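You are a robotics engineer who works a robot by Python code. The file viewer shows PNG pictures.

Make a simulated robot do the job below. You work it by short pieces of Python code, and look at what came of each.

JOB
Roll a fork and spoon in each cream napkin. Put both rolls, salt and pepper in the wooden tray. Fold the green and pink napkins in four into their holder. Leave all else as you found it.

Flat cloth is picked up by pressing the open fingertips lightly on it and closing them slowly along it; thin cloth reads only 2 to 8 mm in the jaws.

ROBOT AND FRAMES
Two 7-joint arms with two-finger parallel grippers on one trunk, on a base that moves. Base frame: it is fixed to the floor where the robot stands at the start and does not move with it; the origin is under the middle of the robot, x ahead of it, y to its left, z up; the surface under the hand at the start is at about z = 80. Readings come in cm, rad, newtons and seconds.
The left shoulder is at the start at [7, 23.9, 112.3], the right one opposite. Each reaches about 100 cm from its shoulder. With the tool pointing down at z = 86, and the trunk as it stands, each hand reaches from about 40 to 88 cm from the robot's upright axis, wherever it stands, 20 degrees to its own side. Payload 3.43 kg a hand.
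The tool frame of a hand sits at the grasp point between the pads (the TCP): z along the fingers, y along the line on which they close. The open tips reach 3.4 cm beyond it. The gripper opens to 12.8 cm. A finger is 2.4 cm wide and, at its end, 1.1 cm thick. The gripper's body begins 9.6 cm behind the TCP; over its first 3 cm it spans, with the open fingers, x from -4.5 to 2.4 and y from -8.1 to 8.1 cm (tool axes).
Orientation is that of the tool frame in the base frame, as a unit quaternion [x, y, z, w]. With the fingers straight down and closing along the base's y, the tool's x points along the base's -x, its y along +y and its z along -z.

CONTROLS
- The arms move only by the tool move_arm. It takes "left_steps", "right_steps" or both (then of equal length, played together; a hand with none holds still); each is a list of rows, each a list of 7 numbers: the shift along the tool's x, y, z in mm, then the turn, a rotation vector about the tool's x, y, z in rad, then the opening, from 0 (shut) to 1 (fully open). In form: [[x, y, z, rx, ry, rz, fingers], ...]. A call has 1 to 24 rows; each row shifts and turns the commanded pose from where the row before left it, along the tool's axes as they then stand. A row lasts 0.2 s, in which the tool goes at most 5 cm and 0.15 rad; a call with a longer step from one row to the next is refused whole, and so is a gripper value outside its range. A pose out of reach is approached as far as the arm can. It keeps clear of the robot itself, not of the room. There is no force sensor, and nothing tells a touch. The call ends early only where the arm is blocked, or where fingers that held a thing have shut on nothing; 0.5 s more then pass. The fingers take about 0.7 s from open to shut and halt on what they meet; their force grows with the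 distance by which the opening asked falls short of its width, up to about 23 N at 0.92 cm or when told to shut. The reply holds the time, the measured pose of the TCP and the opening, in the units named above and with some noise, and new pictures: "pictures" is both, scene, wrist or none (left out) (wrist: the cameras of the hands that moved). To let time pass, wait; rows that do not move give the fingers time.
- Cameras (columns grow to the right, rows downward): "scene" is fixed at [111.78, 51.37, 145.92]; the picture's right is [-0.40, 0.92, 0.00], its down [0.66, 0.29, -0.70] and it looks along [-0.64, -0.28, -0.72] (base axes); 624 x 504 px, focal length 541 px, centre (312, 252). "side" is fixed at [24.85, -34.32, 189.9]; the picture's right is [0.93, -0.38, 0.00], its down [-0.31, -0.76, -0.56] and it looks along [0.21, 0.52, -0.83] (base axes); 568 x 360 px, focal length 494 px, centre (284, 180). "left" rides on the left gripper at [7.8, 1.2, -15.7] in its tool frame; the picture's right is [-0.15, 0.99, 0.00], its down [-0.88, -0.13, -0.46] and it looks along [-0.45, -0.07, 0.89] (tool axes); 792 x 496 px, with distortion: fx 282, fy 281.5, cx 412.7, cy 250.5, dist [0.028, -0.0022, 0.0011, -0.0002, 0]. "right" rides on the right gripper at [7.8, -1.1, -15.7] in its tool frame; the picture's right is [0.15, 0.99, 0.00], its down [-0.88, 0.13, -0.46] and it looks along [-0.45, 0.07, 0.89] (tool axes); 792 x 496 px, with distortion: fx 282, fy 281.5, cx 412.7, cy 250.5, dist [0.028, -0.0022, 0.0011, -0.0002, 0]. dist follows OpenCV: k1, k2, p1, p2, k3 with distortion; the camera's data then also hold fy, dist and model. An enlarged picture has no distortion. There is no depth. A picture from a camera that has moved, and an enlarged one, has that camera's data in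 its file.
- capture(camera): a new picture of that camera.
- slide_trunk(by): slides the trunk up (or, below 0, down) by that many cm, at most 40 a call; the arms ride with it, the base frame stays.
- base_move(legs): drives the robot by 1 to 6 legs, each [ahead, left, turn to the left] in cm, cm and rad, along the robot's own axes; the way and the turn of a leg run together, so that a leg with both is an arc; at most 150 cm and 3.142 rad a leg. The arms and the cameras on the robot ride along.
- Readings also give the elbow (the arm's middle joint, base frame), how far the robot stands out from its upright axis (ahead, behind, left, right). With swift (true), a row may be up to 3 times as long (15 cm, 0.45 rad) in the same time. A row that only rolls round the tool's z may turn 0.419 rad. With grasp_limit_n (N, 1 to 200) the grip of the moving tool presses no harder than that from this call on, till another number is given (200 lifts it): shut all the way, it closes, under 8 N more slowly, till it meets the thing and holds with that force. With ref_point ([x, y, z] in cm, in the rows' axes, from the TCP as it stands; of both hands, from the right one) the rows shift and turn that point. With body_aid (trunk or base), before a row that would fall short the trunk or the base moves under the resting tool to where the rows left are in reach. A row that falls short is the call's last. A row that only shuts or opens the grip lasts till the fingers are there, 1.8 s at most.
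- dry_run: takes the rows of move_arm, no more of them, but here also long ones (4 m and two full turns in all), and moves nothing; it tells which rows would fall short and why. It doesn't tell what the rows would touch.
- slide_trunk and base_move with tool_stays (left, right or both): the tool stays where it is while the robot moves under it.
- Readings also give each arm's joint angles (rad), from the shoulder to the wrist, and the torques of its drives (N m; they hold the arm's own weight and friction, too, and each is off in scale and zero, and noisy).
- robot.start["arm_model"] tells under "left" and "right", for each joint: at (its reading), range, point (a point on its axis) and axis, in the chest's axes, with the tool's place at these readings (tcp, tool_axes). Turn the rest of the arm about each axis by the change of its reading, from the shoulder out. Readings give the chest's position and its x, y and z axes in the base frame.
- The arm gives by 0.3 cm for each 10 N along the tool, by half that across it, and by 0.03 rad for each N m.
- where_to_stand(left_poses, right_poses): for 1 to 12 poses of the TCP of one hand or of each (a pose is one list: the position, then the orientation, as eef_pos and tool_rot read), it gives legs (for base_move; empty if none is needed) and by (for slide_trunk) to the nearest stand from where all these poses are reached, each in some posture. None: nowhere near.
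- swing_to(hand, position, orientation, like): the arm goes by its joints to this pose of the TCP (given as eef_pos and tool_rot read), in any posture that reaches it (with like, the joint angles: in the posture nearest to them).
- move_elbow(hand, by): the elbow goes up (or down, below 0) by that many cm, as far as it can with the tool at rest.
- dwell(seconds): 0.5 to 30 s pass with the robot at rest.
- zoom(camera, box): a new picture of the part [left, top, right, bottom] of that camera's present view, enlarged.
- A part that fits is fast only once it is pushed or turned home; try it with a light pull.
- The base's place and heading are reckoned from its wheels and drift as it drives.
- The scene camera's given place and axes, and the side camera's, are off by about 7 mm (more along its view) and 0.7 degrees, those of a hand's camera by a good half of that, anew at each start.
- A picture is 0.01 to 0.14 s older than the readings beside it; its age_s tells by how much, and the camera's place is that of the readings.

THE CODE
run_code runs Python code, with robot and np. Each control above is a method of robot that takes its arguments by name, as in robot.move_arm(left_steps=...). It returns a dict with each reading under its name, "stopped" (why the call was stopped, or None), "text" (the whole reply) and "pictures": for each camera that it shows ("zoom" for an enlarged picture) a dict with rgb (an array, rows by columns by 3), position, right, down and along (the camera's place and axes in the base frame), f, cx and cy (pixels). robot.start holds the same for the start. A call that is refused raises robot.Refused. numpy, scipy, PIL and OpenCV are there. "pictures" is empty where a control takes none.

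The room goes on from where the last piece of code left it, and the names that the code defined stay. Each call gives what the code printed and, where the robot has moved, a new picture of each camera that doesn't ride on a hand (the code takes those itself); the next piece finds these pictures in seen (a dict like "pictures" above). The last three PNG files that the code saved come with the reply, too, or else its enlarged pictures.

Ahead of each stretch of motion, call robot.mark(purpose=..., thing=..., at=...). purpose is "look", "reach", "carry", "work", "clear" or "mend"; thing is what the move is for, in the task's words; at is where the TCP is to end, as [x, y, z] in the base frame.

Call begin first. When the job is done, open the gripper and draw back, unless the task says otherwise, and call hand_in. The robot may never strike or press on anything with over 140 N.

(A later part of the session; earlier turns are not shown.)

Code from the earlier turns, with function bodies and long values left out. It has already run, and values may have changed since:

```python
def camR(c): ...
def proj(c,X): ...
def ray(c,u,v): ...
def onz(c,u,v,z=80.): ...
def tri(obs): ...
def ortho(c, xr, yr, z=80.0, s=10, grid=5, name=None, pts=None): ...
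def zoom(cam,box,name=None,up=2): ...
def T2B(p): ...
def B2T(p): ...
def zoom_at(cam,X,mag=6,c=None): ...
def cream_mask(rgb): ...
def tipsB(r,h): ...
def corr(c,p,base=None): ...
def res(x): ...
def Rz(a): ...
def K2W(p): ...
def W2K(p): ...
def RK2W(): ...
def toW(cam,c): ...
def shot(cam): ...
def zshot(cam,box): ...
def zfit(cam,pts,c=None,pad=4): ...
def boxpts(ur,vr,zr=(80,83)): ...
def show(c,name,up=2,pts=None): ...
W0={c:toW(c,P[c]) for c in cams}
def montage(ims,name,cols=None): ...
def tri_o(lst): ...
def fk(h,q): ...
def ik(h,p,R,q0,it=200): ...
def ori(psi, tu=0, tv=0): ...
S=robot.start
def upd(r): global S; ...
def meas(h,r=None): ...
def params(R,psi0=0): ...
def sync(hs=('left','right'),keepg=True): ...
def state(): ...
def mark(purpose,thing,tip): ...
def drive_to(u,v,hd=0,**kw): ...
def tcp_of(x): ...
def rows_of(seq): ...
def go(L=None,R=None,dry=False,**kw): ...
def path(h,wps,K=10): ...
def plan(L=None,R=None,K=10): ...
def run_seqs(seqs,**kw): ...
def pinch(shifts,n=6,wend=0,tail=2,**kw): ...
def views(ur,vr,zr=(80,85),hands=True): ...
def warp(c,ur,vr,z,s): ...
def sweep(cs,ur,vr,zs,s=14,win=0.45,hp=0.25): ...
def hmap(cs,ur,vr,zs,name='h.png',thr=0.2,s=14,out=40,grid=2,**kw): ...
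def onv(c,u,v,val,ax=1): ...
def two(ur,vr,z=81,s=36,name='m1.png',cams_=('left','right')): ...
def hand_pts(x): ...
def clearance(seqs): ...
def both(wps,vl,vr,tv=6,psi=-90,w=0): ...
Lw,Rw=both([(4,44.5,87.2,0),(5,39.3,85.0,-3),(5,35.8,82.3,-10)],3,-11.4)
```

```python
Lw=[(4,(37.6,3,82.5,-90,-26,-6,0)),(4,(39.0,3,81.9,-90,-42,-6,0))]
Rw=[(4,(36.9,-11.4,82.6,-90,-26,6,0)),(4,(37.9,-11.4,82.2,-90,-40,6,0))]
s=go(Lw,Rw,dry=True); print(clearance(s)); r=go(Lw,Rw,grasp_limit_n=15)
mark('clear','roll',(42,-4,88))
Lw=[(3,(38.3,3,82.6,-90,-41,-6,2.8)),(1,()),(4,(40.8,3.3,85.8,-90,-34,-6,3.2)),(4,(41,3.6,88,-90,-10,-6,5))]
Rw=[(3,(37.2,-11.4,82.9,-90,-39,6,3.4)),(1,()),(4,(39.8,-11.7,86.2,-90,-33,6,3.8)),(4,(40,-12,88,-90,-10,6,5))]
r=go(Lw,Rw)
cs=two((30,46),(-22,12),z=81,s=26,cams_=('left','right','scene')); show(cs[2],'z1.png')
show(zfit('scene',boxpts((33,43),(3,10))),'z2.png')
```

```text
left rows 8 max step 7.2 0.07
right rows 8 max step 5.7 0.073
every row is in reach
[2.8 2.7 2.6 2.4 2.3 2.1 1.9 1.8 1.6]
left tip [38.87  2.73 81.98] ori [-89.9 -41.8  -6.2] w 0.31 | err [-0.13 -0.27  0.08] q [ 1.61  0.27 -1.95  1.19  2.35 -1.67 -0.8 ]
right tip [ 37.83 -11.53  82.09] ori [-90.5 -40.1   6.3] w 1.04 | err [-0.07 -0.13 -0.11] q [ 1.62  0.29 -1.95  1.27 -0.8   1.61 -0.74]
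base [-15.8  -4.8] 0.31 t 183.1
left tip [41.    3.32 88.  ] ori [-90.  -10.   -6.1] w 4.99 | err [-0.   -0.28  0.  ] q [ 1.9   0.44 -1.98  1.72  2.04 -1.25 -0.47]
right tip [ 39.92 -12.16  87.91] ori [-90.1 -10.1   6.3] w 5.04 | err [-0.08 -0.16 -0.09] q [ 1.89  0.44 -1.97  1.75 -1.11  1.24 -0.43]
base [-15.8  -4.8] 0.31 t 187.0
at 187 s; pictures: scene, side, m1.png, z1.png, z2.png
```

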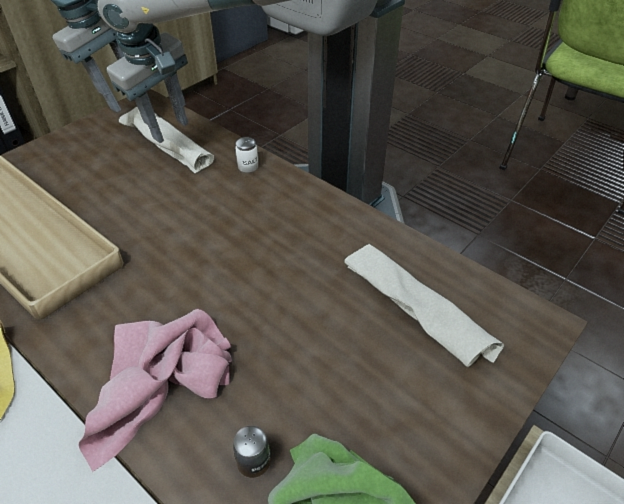

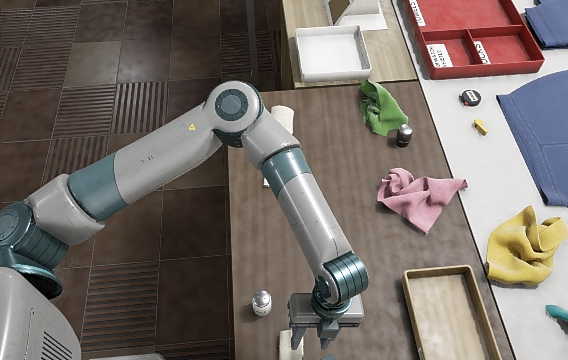

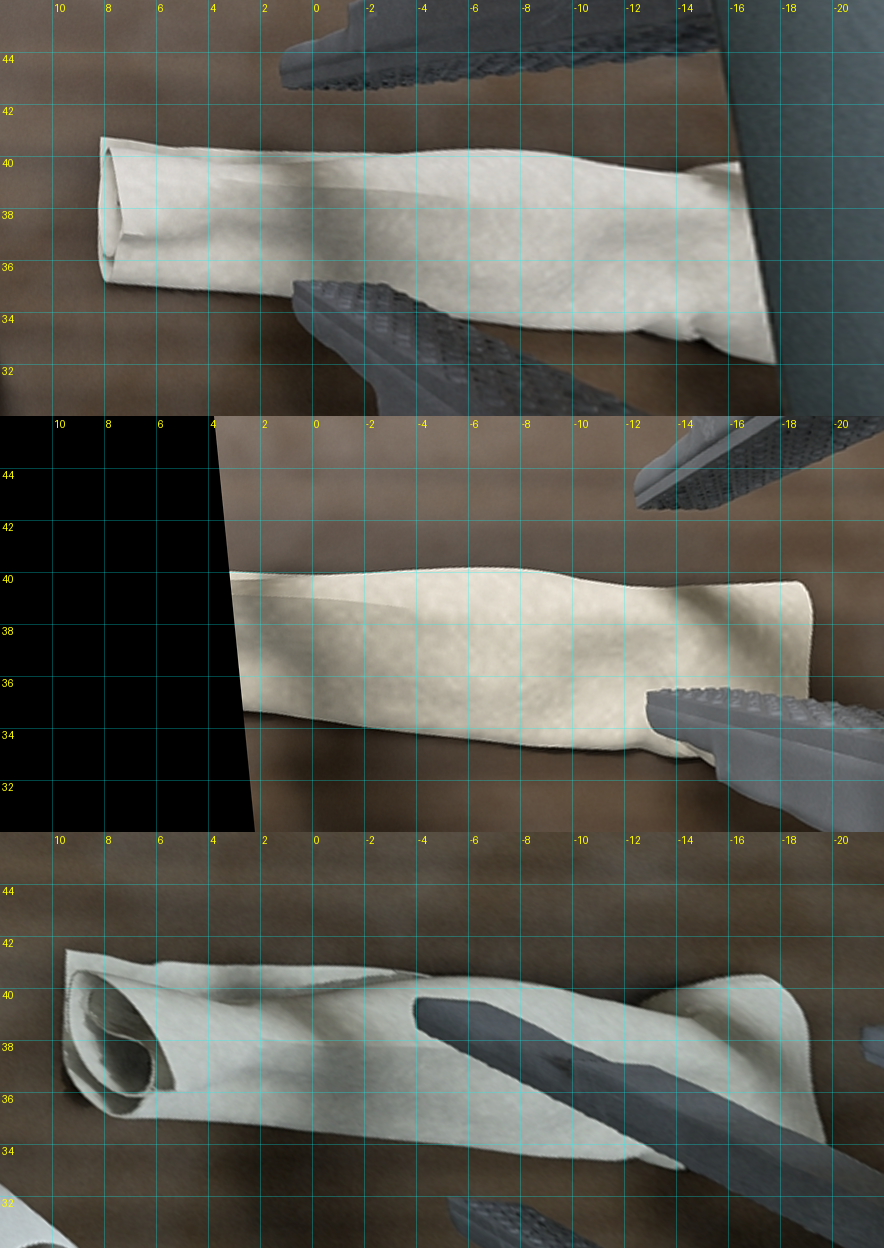

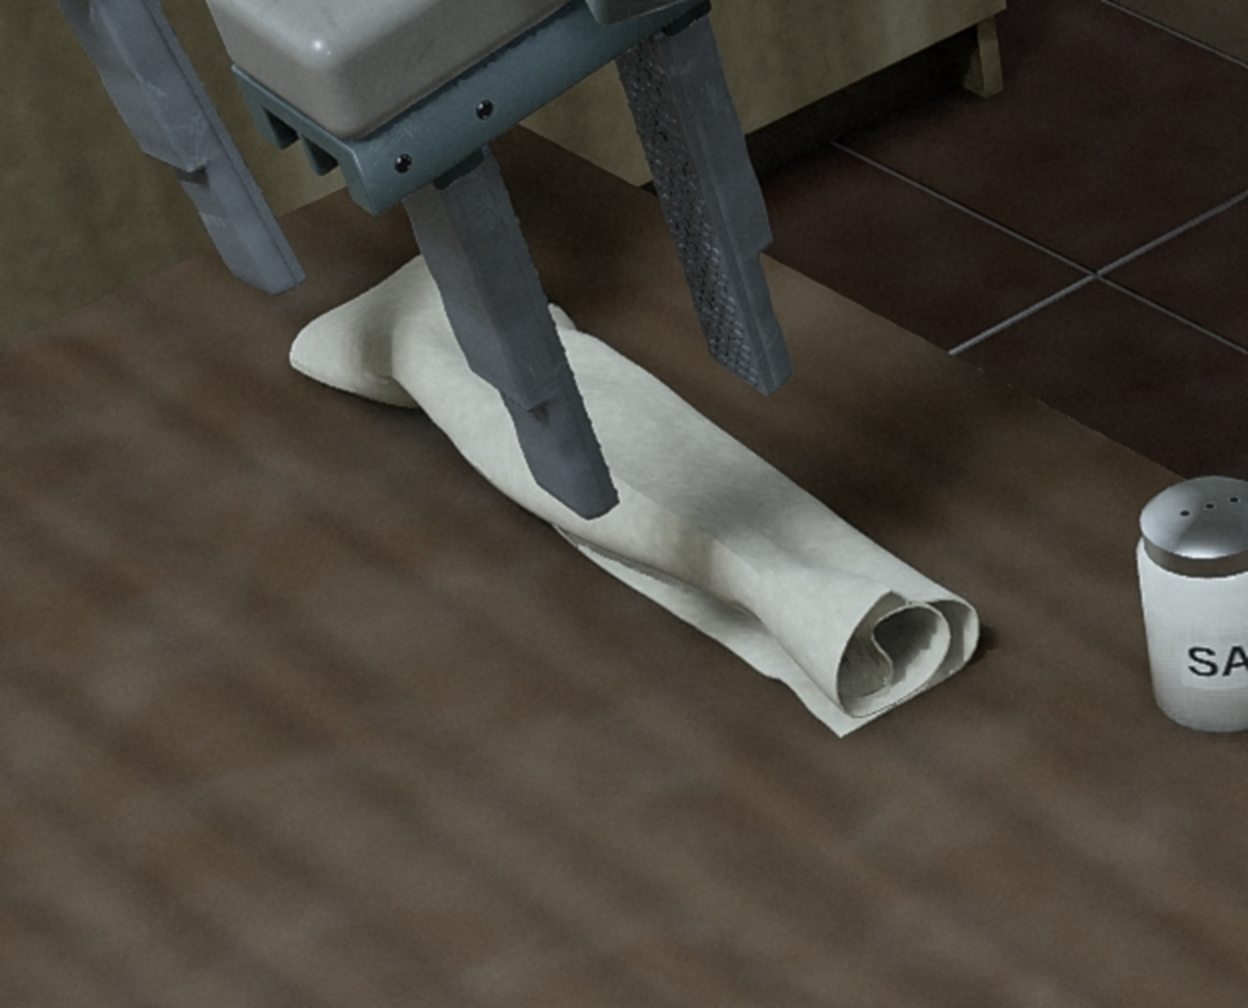

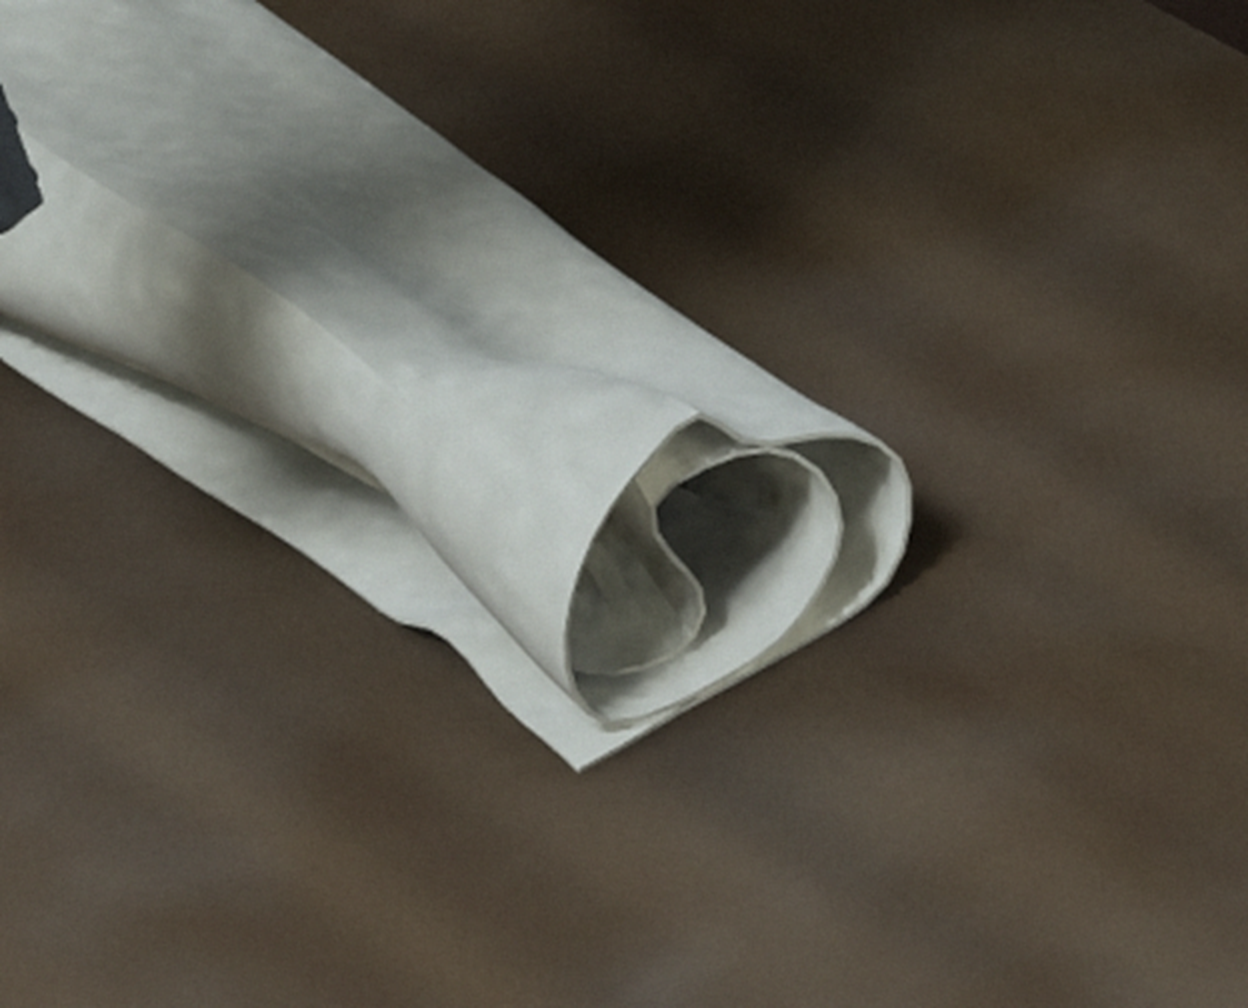

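```python
zs1=zfit('scene',boxpts((62,84),(-26,21),(80,85))); zs2=zfit('side',boxpts((62,84),(-2,21),(80,85)))
show(zs1,'z1.png'); show(zs2,'z2.png')
montage([ortho(W0['right'],(60,86),(-30,24),z=z,s=24,grid=2) for z in(80.5,84.3)],'m1.png',1)
def chk(base,h,x,q0=None,hd=0,trunk=112.3):
    p,R=tcp_of(np.array(x,float)); M=Rz(-np.radians(hd))
    pc=M@(p-np.array([base[0],base[1],trunk]))-[0.3,0,0]
    q,e1,e2,pts=ik(h,pc,M@R,q0 if q0 is not None else S[h+'_joint angles'])
    print(base,h,x,q.round(2),'err',round(e1,2),round(e2,3),'elbow',(M.T@pts[3]+[base[0],base[1],trunk]).round()); return q
for b in((1,4),(0,2)):
    chk(b,'left',(80,0,87,-90,12,-6,0)); chk(b,'right',(80,-14.4,87,-90,12,6,0)); chk(b,'left',(76,0,82,-90,-5,-6,0)); chk(b,'right',(76,-14.4,82,-90,-5,6,0))
    chk(b,'right',(32,15,84,0,0,0,0)); chk(b,'left',(32,15,84,0,-12,0,0)); chk(b,'left',(74.5,58.5,84,0,0,0,0))
```

```text
(1, 4) left (80, 0, 87, -90, 12, -6, 0) [ 1.75  0.03 -1.97  0.96  1.86 -1.15 -0.67] err 0.0 0.0 elbow [ 50.  26. 119.]
(1, 4) right (80, -14.4, 87, -90, 12, 6, 0) [ 1.79  0.45 -1.98  1.22 -1.33  1.12 -0.84] err 0.0 0.0 elbow [ 47. -36. 120.]
(1, 4) left (76, 0, 82, -90, -5, -6, 0) [ 1.62 -0.08 -1.94  0.63  2.05 -1.4  -0.93] err 0.0 0.0 elbow [ 50.  21. 114.]
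(1, 4) right (76, -14.4, 82, -90, -5, 6, 0) [ 1.68  0.36 -1.97  0.99 -1.14  1.35 -1.04] err 0.0 0.0 elbow [ 49. -32. 116.]
(1, 4) right (32, 15, 84, 0, 0, 0, 0) [ 1.86 -0.13 -1.83  2.16 -1.47  1.17 -0.91] err 0.0 0.0 elbow [ 48. -12. 124.]
(1, 4) left (32, 15, 84, 0, -12, 0, 0) [ 2.17  0.3  -2.34  2.47  1.84 -0.73  1.74] err 0.0 0.0 elbow [ 43.  38. 134.]
(1, 4) left (74.5, 58.5, 84, 0, 0, 0, 0) [ 1.78  0.71 -2.24  0.78  2.08 -1.33 -0.05] err 0.0 0.0 elbow [ 41.  54. 118.]
(0, 2) left (80, 0, 87, -90, 12, -6, 0) [ 1.75  0.05 -1.97  0.94  1.86 -1.15 -0.72] err 0.0 0.0 elbow [ 49.  25. 119.]
(0, 2) right (80, -14.4, 87, -90, 12, 6, 0) [ 1.77  0.4  -1.98  1.16 -1.32  1.13 -0.85] err 0.0 0.0 elbow [ 47. -36. 119.]
(0, 2) left (76, 0, 82, -90, -5, -6, 0) [ 1.62 -0.07 -1.94  0.59  2.05 -1.42 -0.98] err 0.0 0.0 elbow [ 49.  20. 113.]
(0, 2) right (76, -14.4, 82, -90, -5, 6, 0) [ 1.67  0.3  -1.97  0.91 -1.13  1.37 -1.05] err 0.0 0.0 elbow [ 48. -32. 115.]
(0, 2) right (32, 15, 84, 0, 0, 0, 0) [ 1.85 -0.15 -1.82  2.09 -1.45  1.18 -0.96] err 0.0 0.0 elbow [ 47. -12. 123.]
(0, 2) left (32, 15, 84, 0, -12, 0, 0) [ 2.17  0.38 -2.36  2.47  1.84 -0.77  1.67] err 0.0 0.0 elbow [ 41.  39. 134.]
(0, 2) left (74.5, 58.5, 84, 0, 0, 0, 0) [ 1.72  0.67 -2.22  0.59  2.11 -1.38 -0.17] err 0.0 0.0 elbow [ 42.  50. 116.]
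at 187 s; pictures: z1.png, z2.png, m1.png
```

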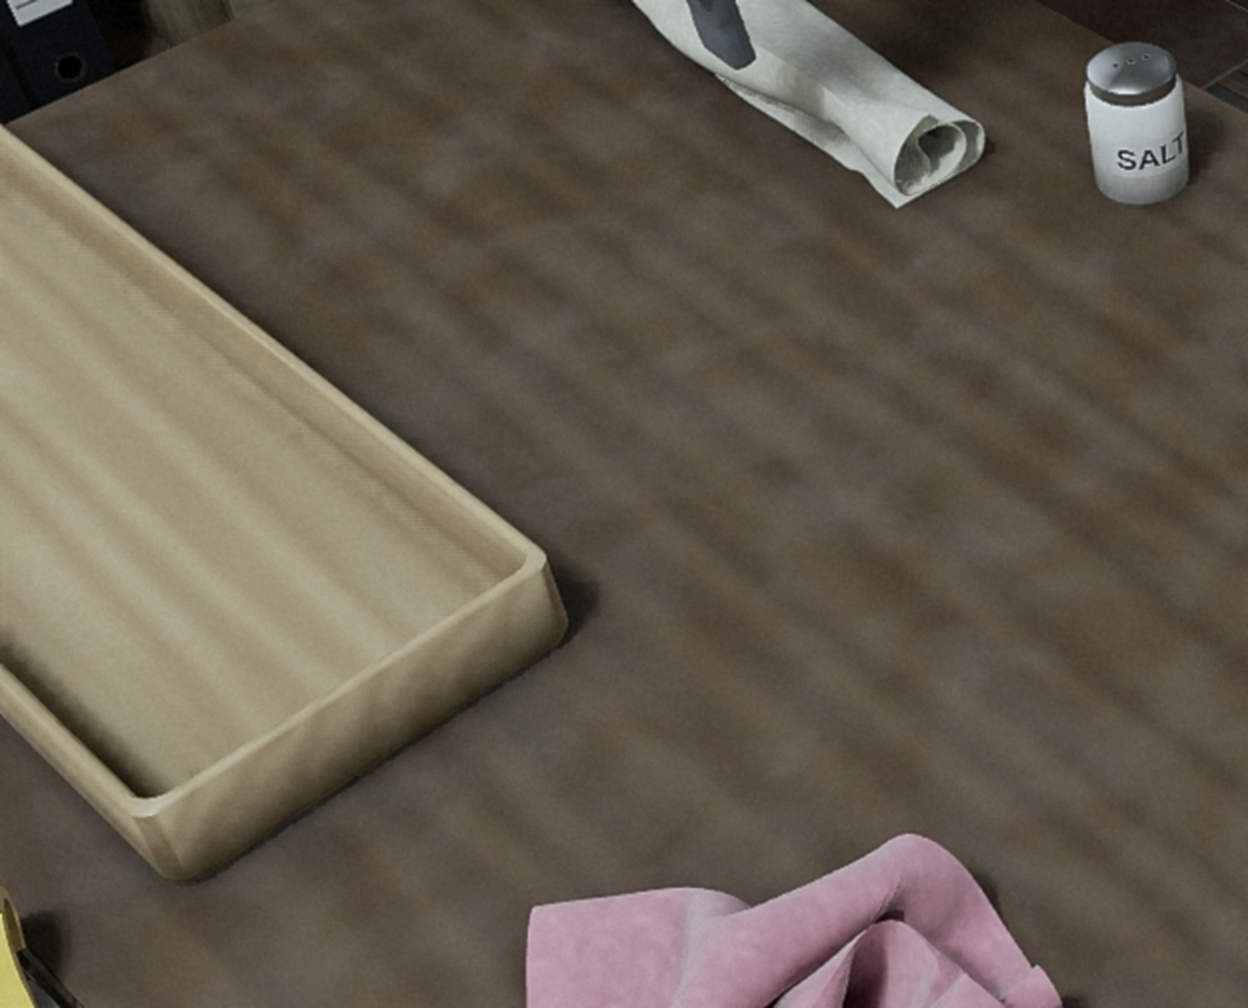

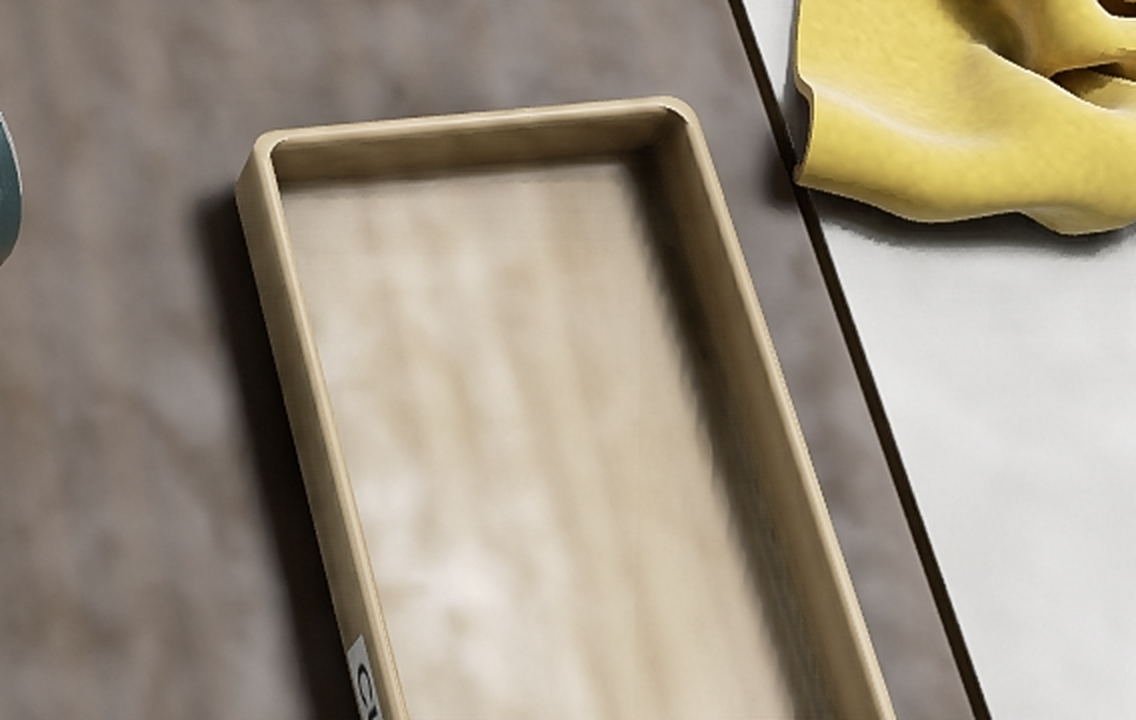

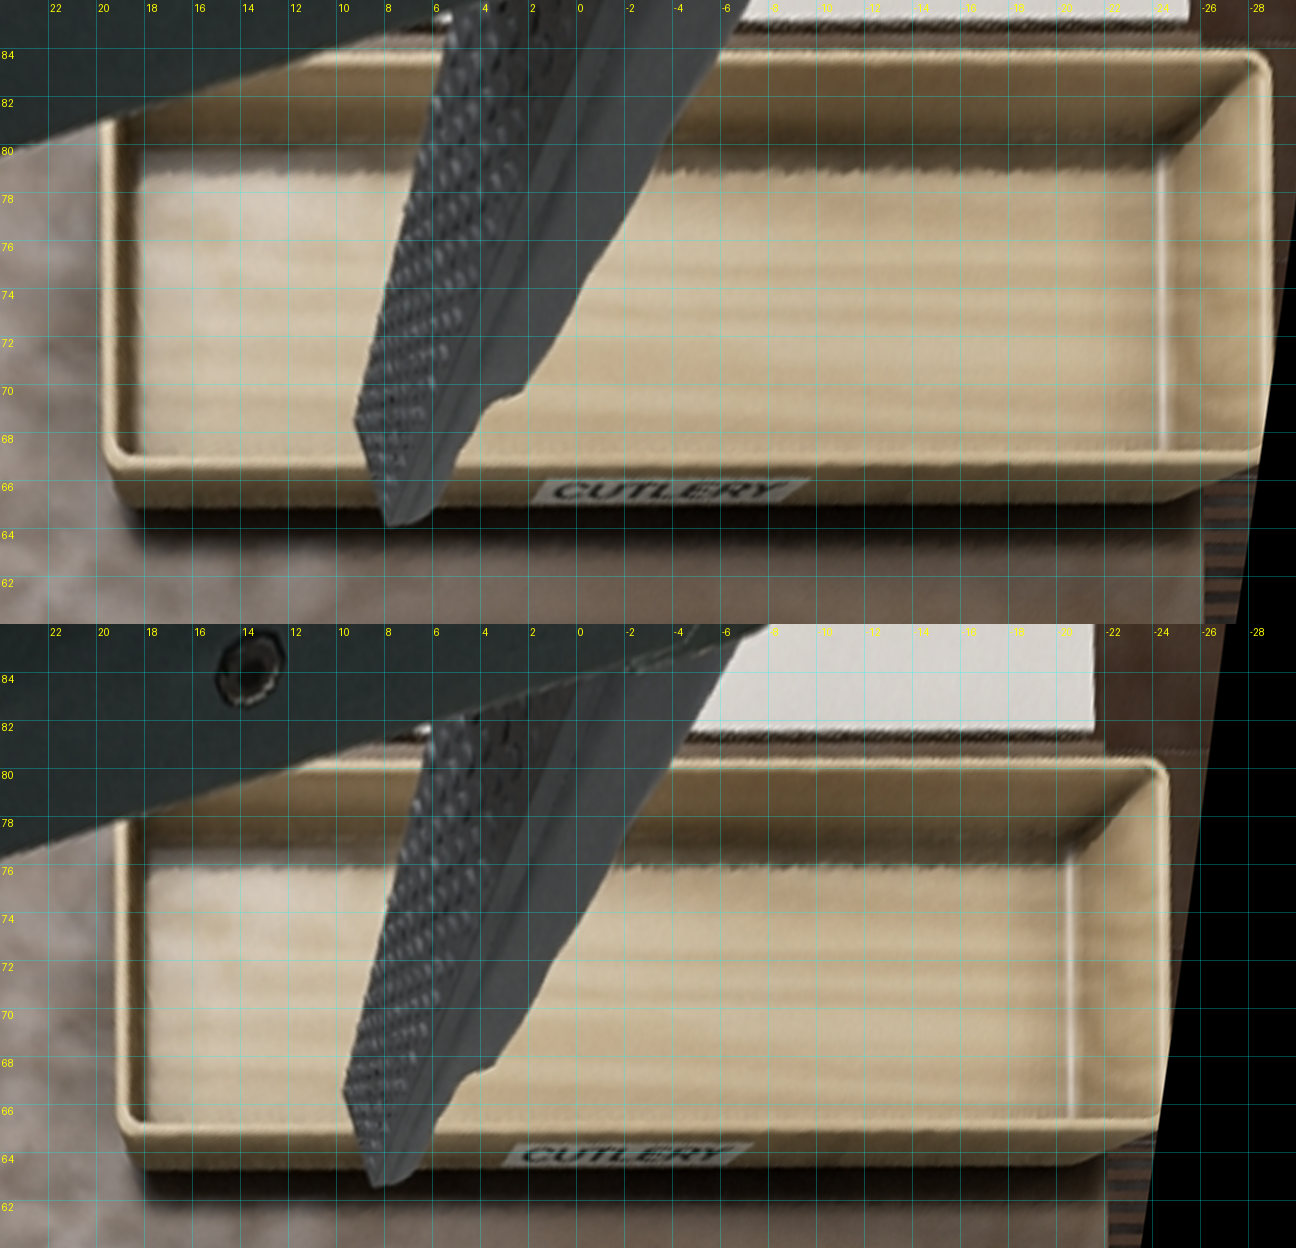

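```python
print('near-left rim',tri([(zs1,538/2,558/2),(zs2,265/2,140/2)]))
print('far-left rim',tri([(zs1,146/2,808/2),(zs2,684/2,106/2)]))
print('floor',onz(zs2,285/2,190/2,80.5),onz(zs2,650/2,152/2,80.5))
mark('reach','roll',(37,-4,80.5))
Lw=[(4,(38,3.2,84.8,-90,-2,-6,7.2)),(4,(37.55,3.0,80.5,-90,0,-6,7.2))]
Rw=[(4,(37,-11.6,84.8,-90,-2,6,8.2)),(4,(36.45,-11.3,80.55,-90,0,6,8.2))]
r=go(Lw,Rw)
r=go([(7,(37.3,3.0,80.55,-90,0,-6,0)),(2,(37.3,3.0,80.58))],[(7,(36.4,-11.3,80.6,-90,0,6,0)),(2,(36.4,-11.3,80.63))],grasp_limit_n=12)
show(zfit('scene',boxpts((30,42),(-20,10),(80,87))),'z1.png')
show(shot('right'),'z2.png')
```

```text
near-left rim (array([65.36933981, 18.84036894, 84.00642301]), array([0.02, 0.02]))
far-left rim (array([80.39768873, 18.86321568, 83.9628978 ]), array([0.07, 0.07]))
floor [66.72107928 18.33062806 80.5       ] [80.23111314 18.6336758  80.5       ]
left tip [37.44  2.71 80.46] ori [-90.1  -0.3  -5.8] w 7.19 | err [-0.11 -0.29 -0.04] q [ 1.87  0.45 -2.1   1.99  1.68 -1.   -0.13]
right tip [ 36.4  -11.46  80.54] ori [-89.9  -0.3   6. ] w 8.24 | err [-0.05 -0.16 -0.01] q [ 1.87  0.43 -2.09  2.01 -1.47  1.   -0.09]
base [-15.8  -4.8] 0.31 t 189.9
left tip [37.18  2.71 80.64] ori [-90.5  -0.2  -6. ] w 0.64 | err [-0.12 -0.29  0.06] q [ 1.87  0.45 -2.1   2.    1.68 -1.   -0.13]
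right tip [ 36.34 -11.46  80.6 ] ori [-90.3   0.    6.2] w 2.62 | err [-0.06 -0.16 -0.03] q [ 1.87  0.43 -2.09  2.02 -1.48  1.   -0.07]
base [-15.8  -4.8] 0.31 t 203.6
at 204 s; pictures: scene, side, z1.png, z2.png
```

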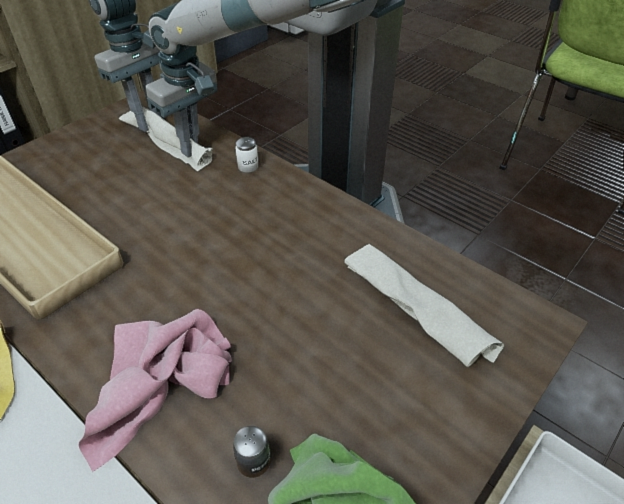

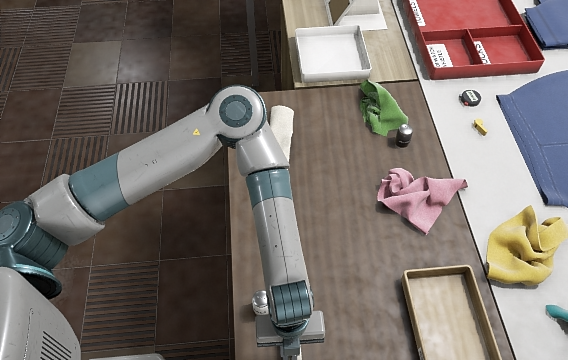

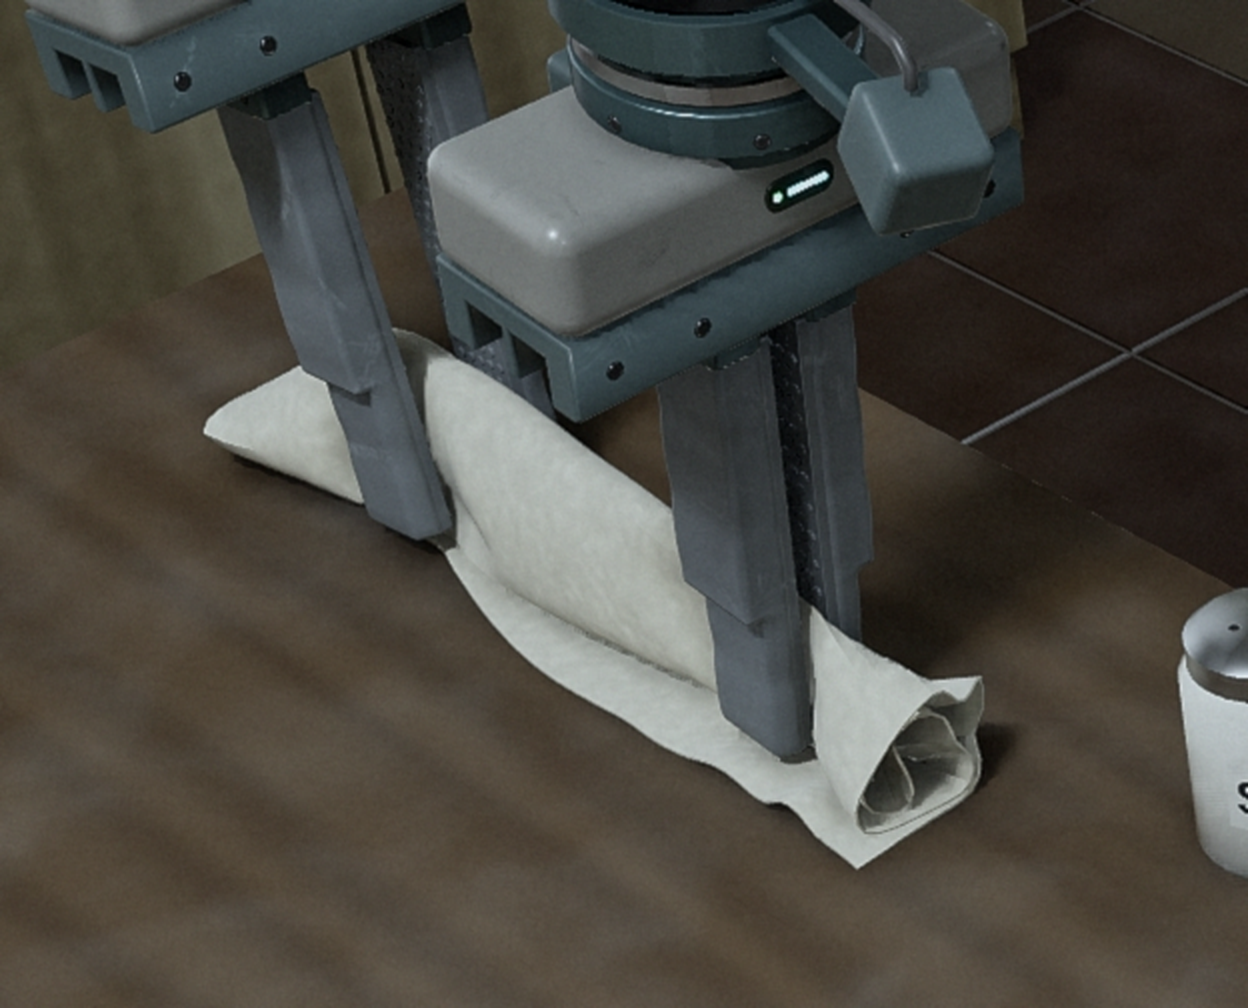

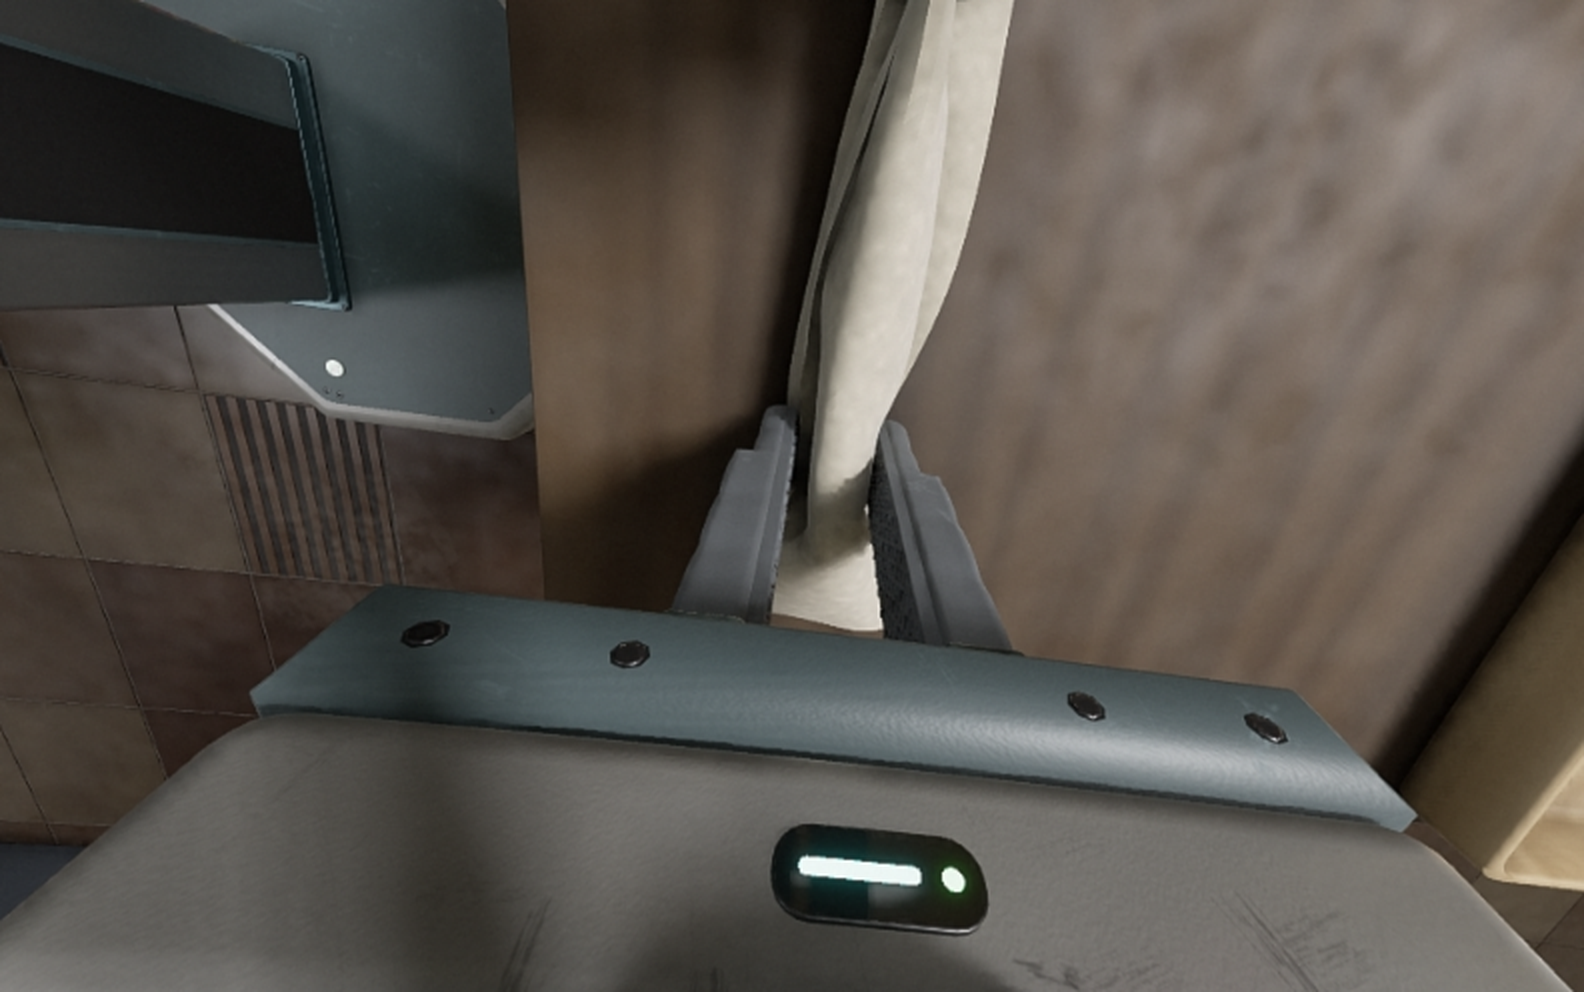

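```python
mark('carry','roll',(76,-5.5,82))
Lw=[(4,(38.3,2.8,84.8,-90,0,-6,0)),(7,(48,0,91.3,-90,6,-6,0))]
Rw=[(4,(37.7,-11.5,84.8,-90,0,6,0)),(7,(47.8,-14.3,91.3,-90,6,6,0))]
r=go(Lw,Rw)
show(zfit('scene',boxpts((42,52),(-22,8),(82,96))),'z1.png')
show(shot('right'),'z2.png')
```

```text
STOPPED: stopped in row 11 (right hand): the held thing left the tool; the commanded pose is now the measured one
clock: 206.8
left_eef_pos: [45.15, -14.65, 94.6]
left_tool_rot: [0.803, 0.591, -0.01, 0.074]
left_gripper_width: 0.6
left_joint angles: [1.972, 0.367, -1.995, 1.7, 1.848, -1.133, -0.344]
left_joint torques: [27.28, 0.07, 6.31, -4.65, -0.03, 0.06, -0.08]
left_elbow: [37.7, 20.8, 127.2]
right_eef_pos: [40.48, -28.84, 94.58]
right_tool_rot: [0.806, 0.588, 0.072, 0.01]
right_gripper_width: 0.58
right_joint angles: [1.983, 0.473, -2.012, 1.751, -1.3, 1.141, -0.398]
right_joint torques: [30.64, -1.14, 11.72, -3.64, -0.03, 0.0, -0.29]
right_elbow: [12.9, -52.5, 126.9]
left joints allow a turn about the tool's z of: [2.618, -3.665]
right joints allow a turn about the tool's z of: [3.665, -2.618]
trunk travel left (down, up): [-60.4, 33.6]
robot x, y, heading: [-16.73, -0.26, -0.3]
stands out: [68.0, 30.0, 44.0, 49.0]
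chest position: [-16.03, -0.63, 112.33]
chest axes: [[0.954, -0.2997, -0.0048], [0.2998, 0.954, 0.0002], [0.0045, -0.0017, 1.0]]
stopped in row 11 (right hand): the held thing left the tool; the commanded pose is now the measured one
left tip [47.93 -0.31 91.24] ori [-90.1   6.2  -6. ] w 0.6 | err [-0.07 -0.31 -0.06] q [ 1.97  0.37 -2.    1.7   1.85 -1.13 -0.34]
right tip [ 47.72 -14.54  91.22] ori [-90.    5.8   6. ] w 0.58 | err [-0.08 -0.24 -0.08] q [ 1.98  0.47 -2.01  1.75 -1.3   1.14 -0.4 ]
base [-15.8  -4.8] 0.31 t 206.8
at 207 s; pictures: scene, side, z1.png, z2.png
```

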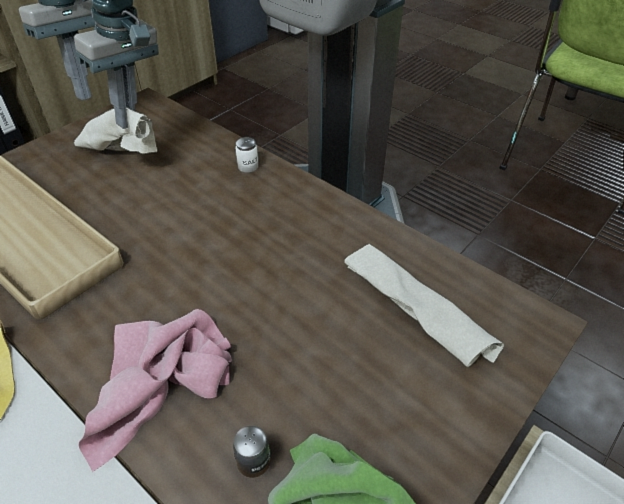

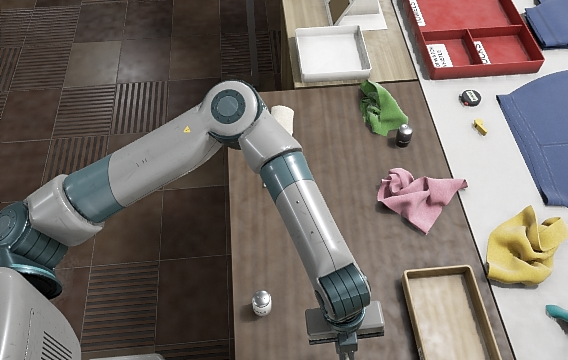

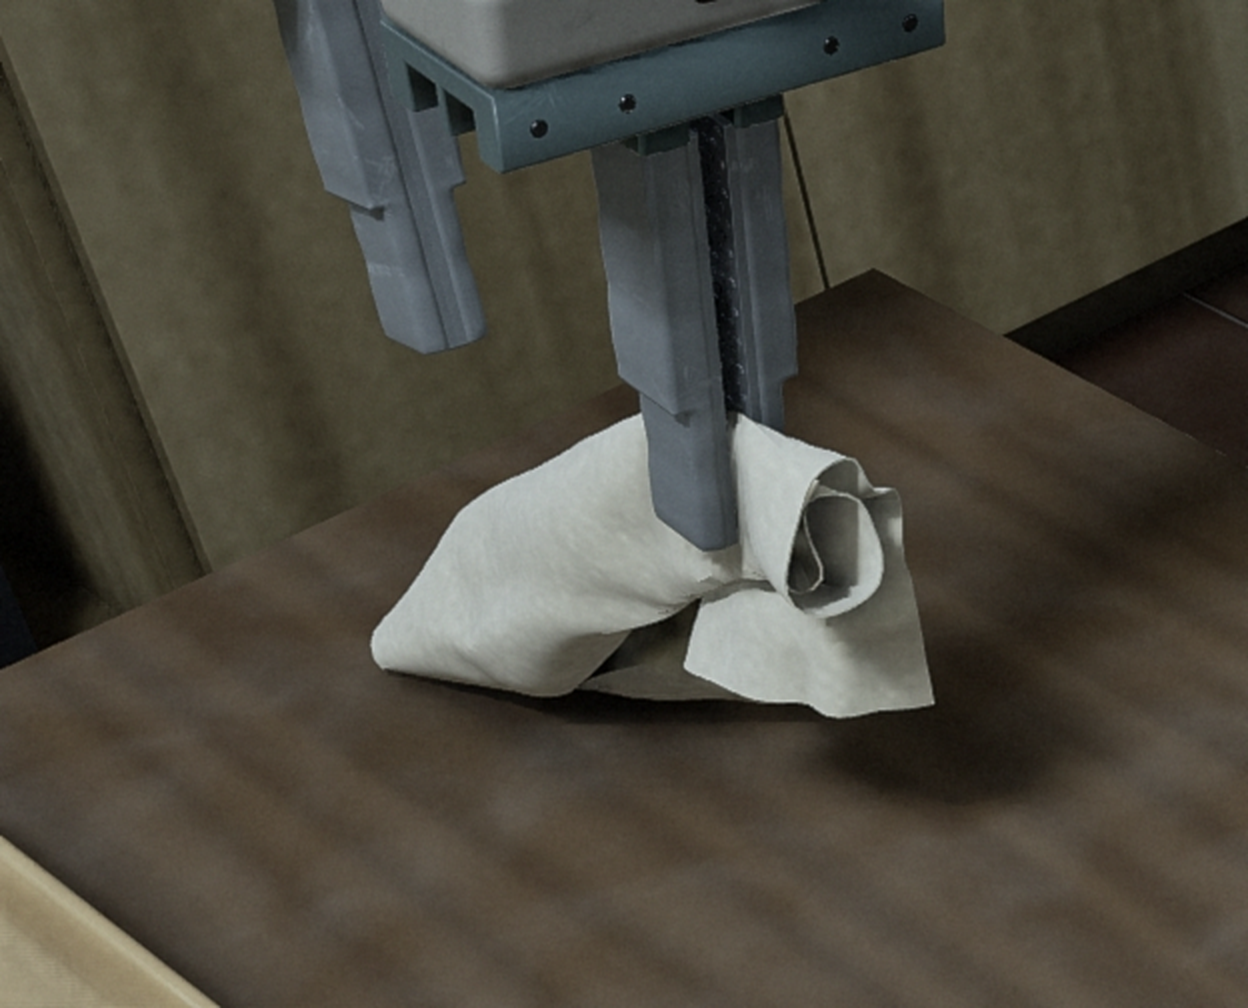

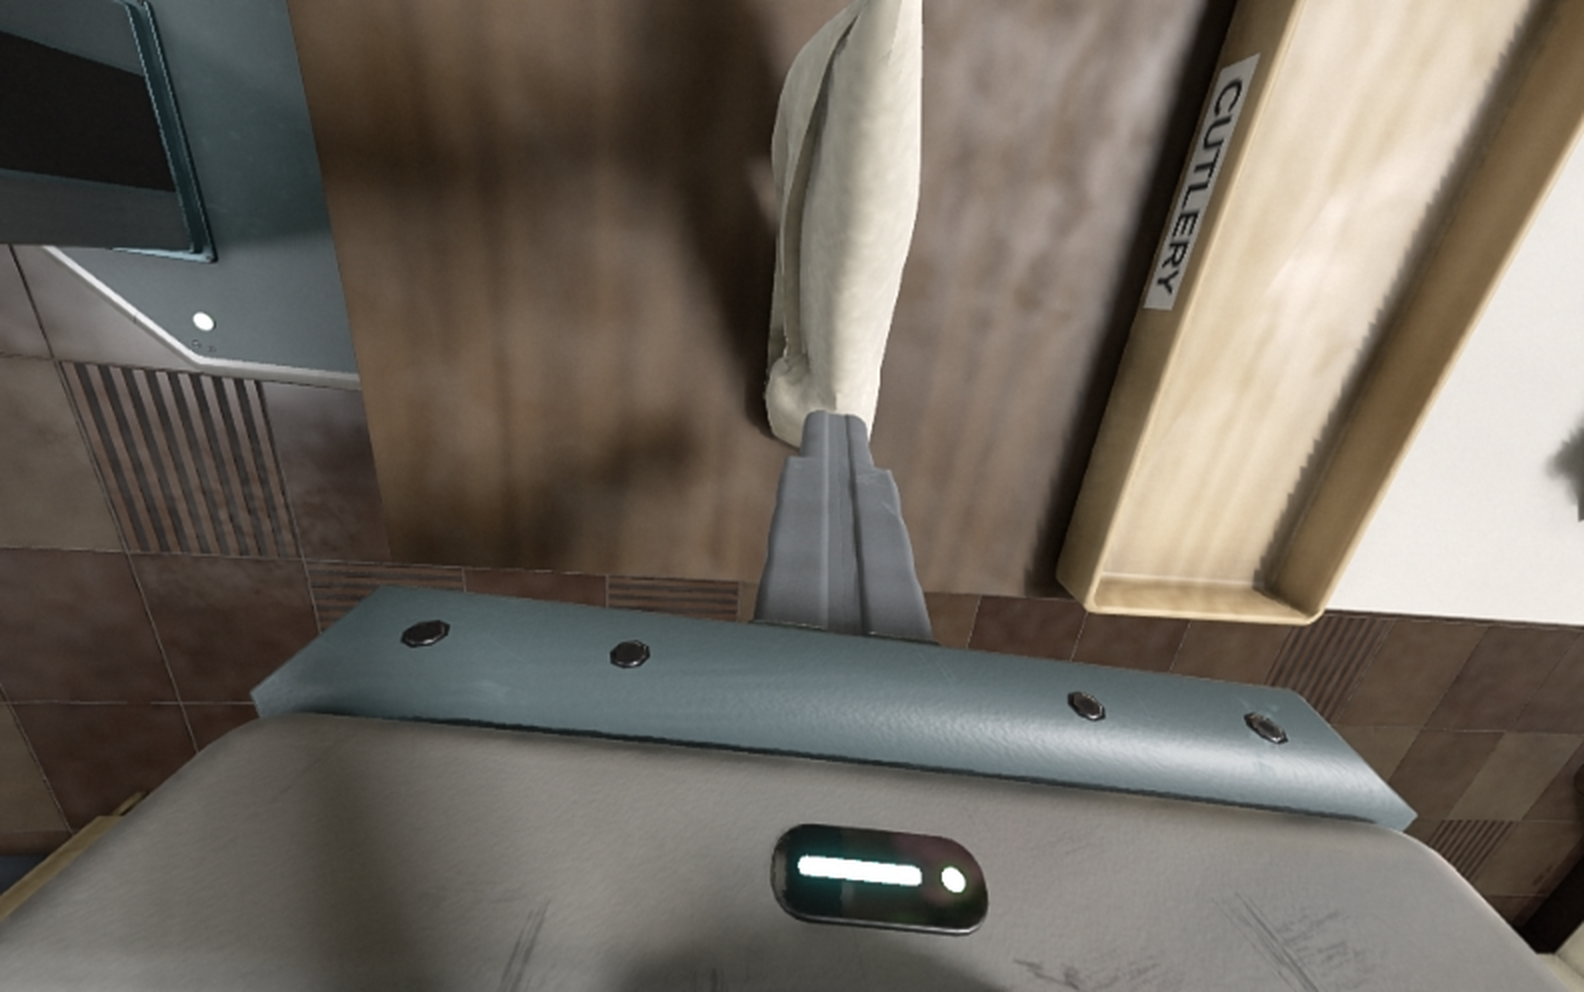

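```python
sync(); 
show(shot('left'),'z1.png')
show(zshot('right',[340,90,500,250]),'z2.png')
show(zshot('scene',[70,100,165,165]),'z3.png')
```

```text
at 207 s; pictures: z1.png, z2.png, z3.png
```

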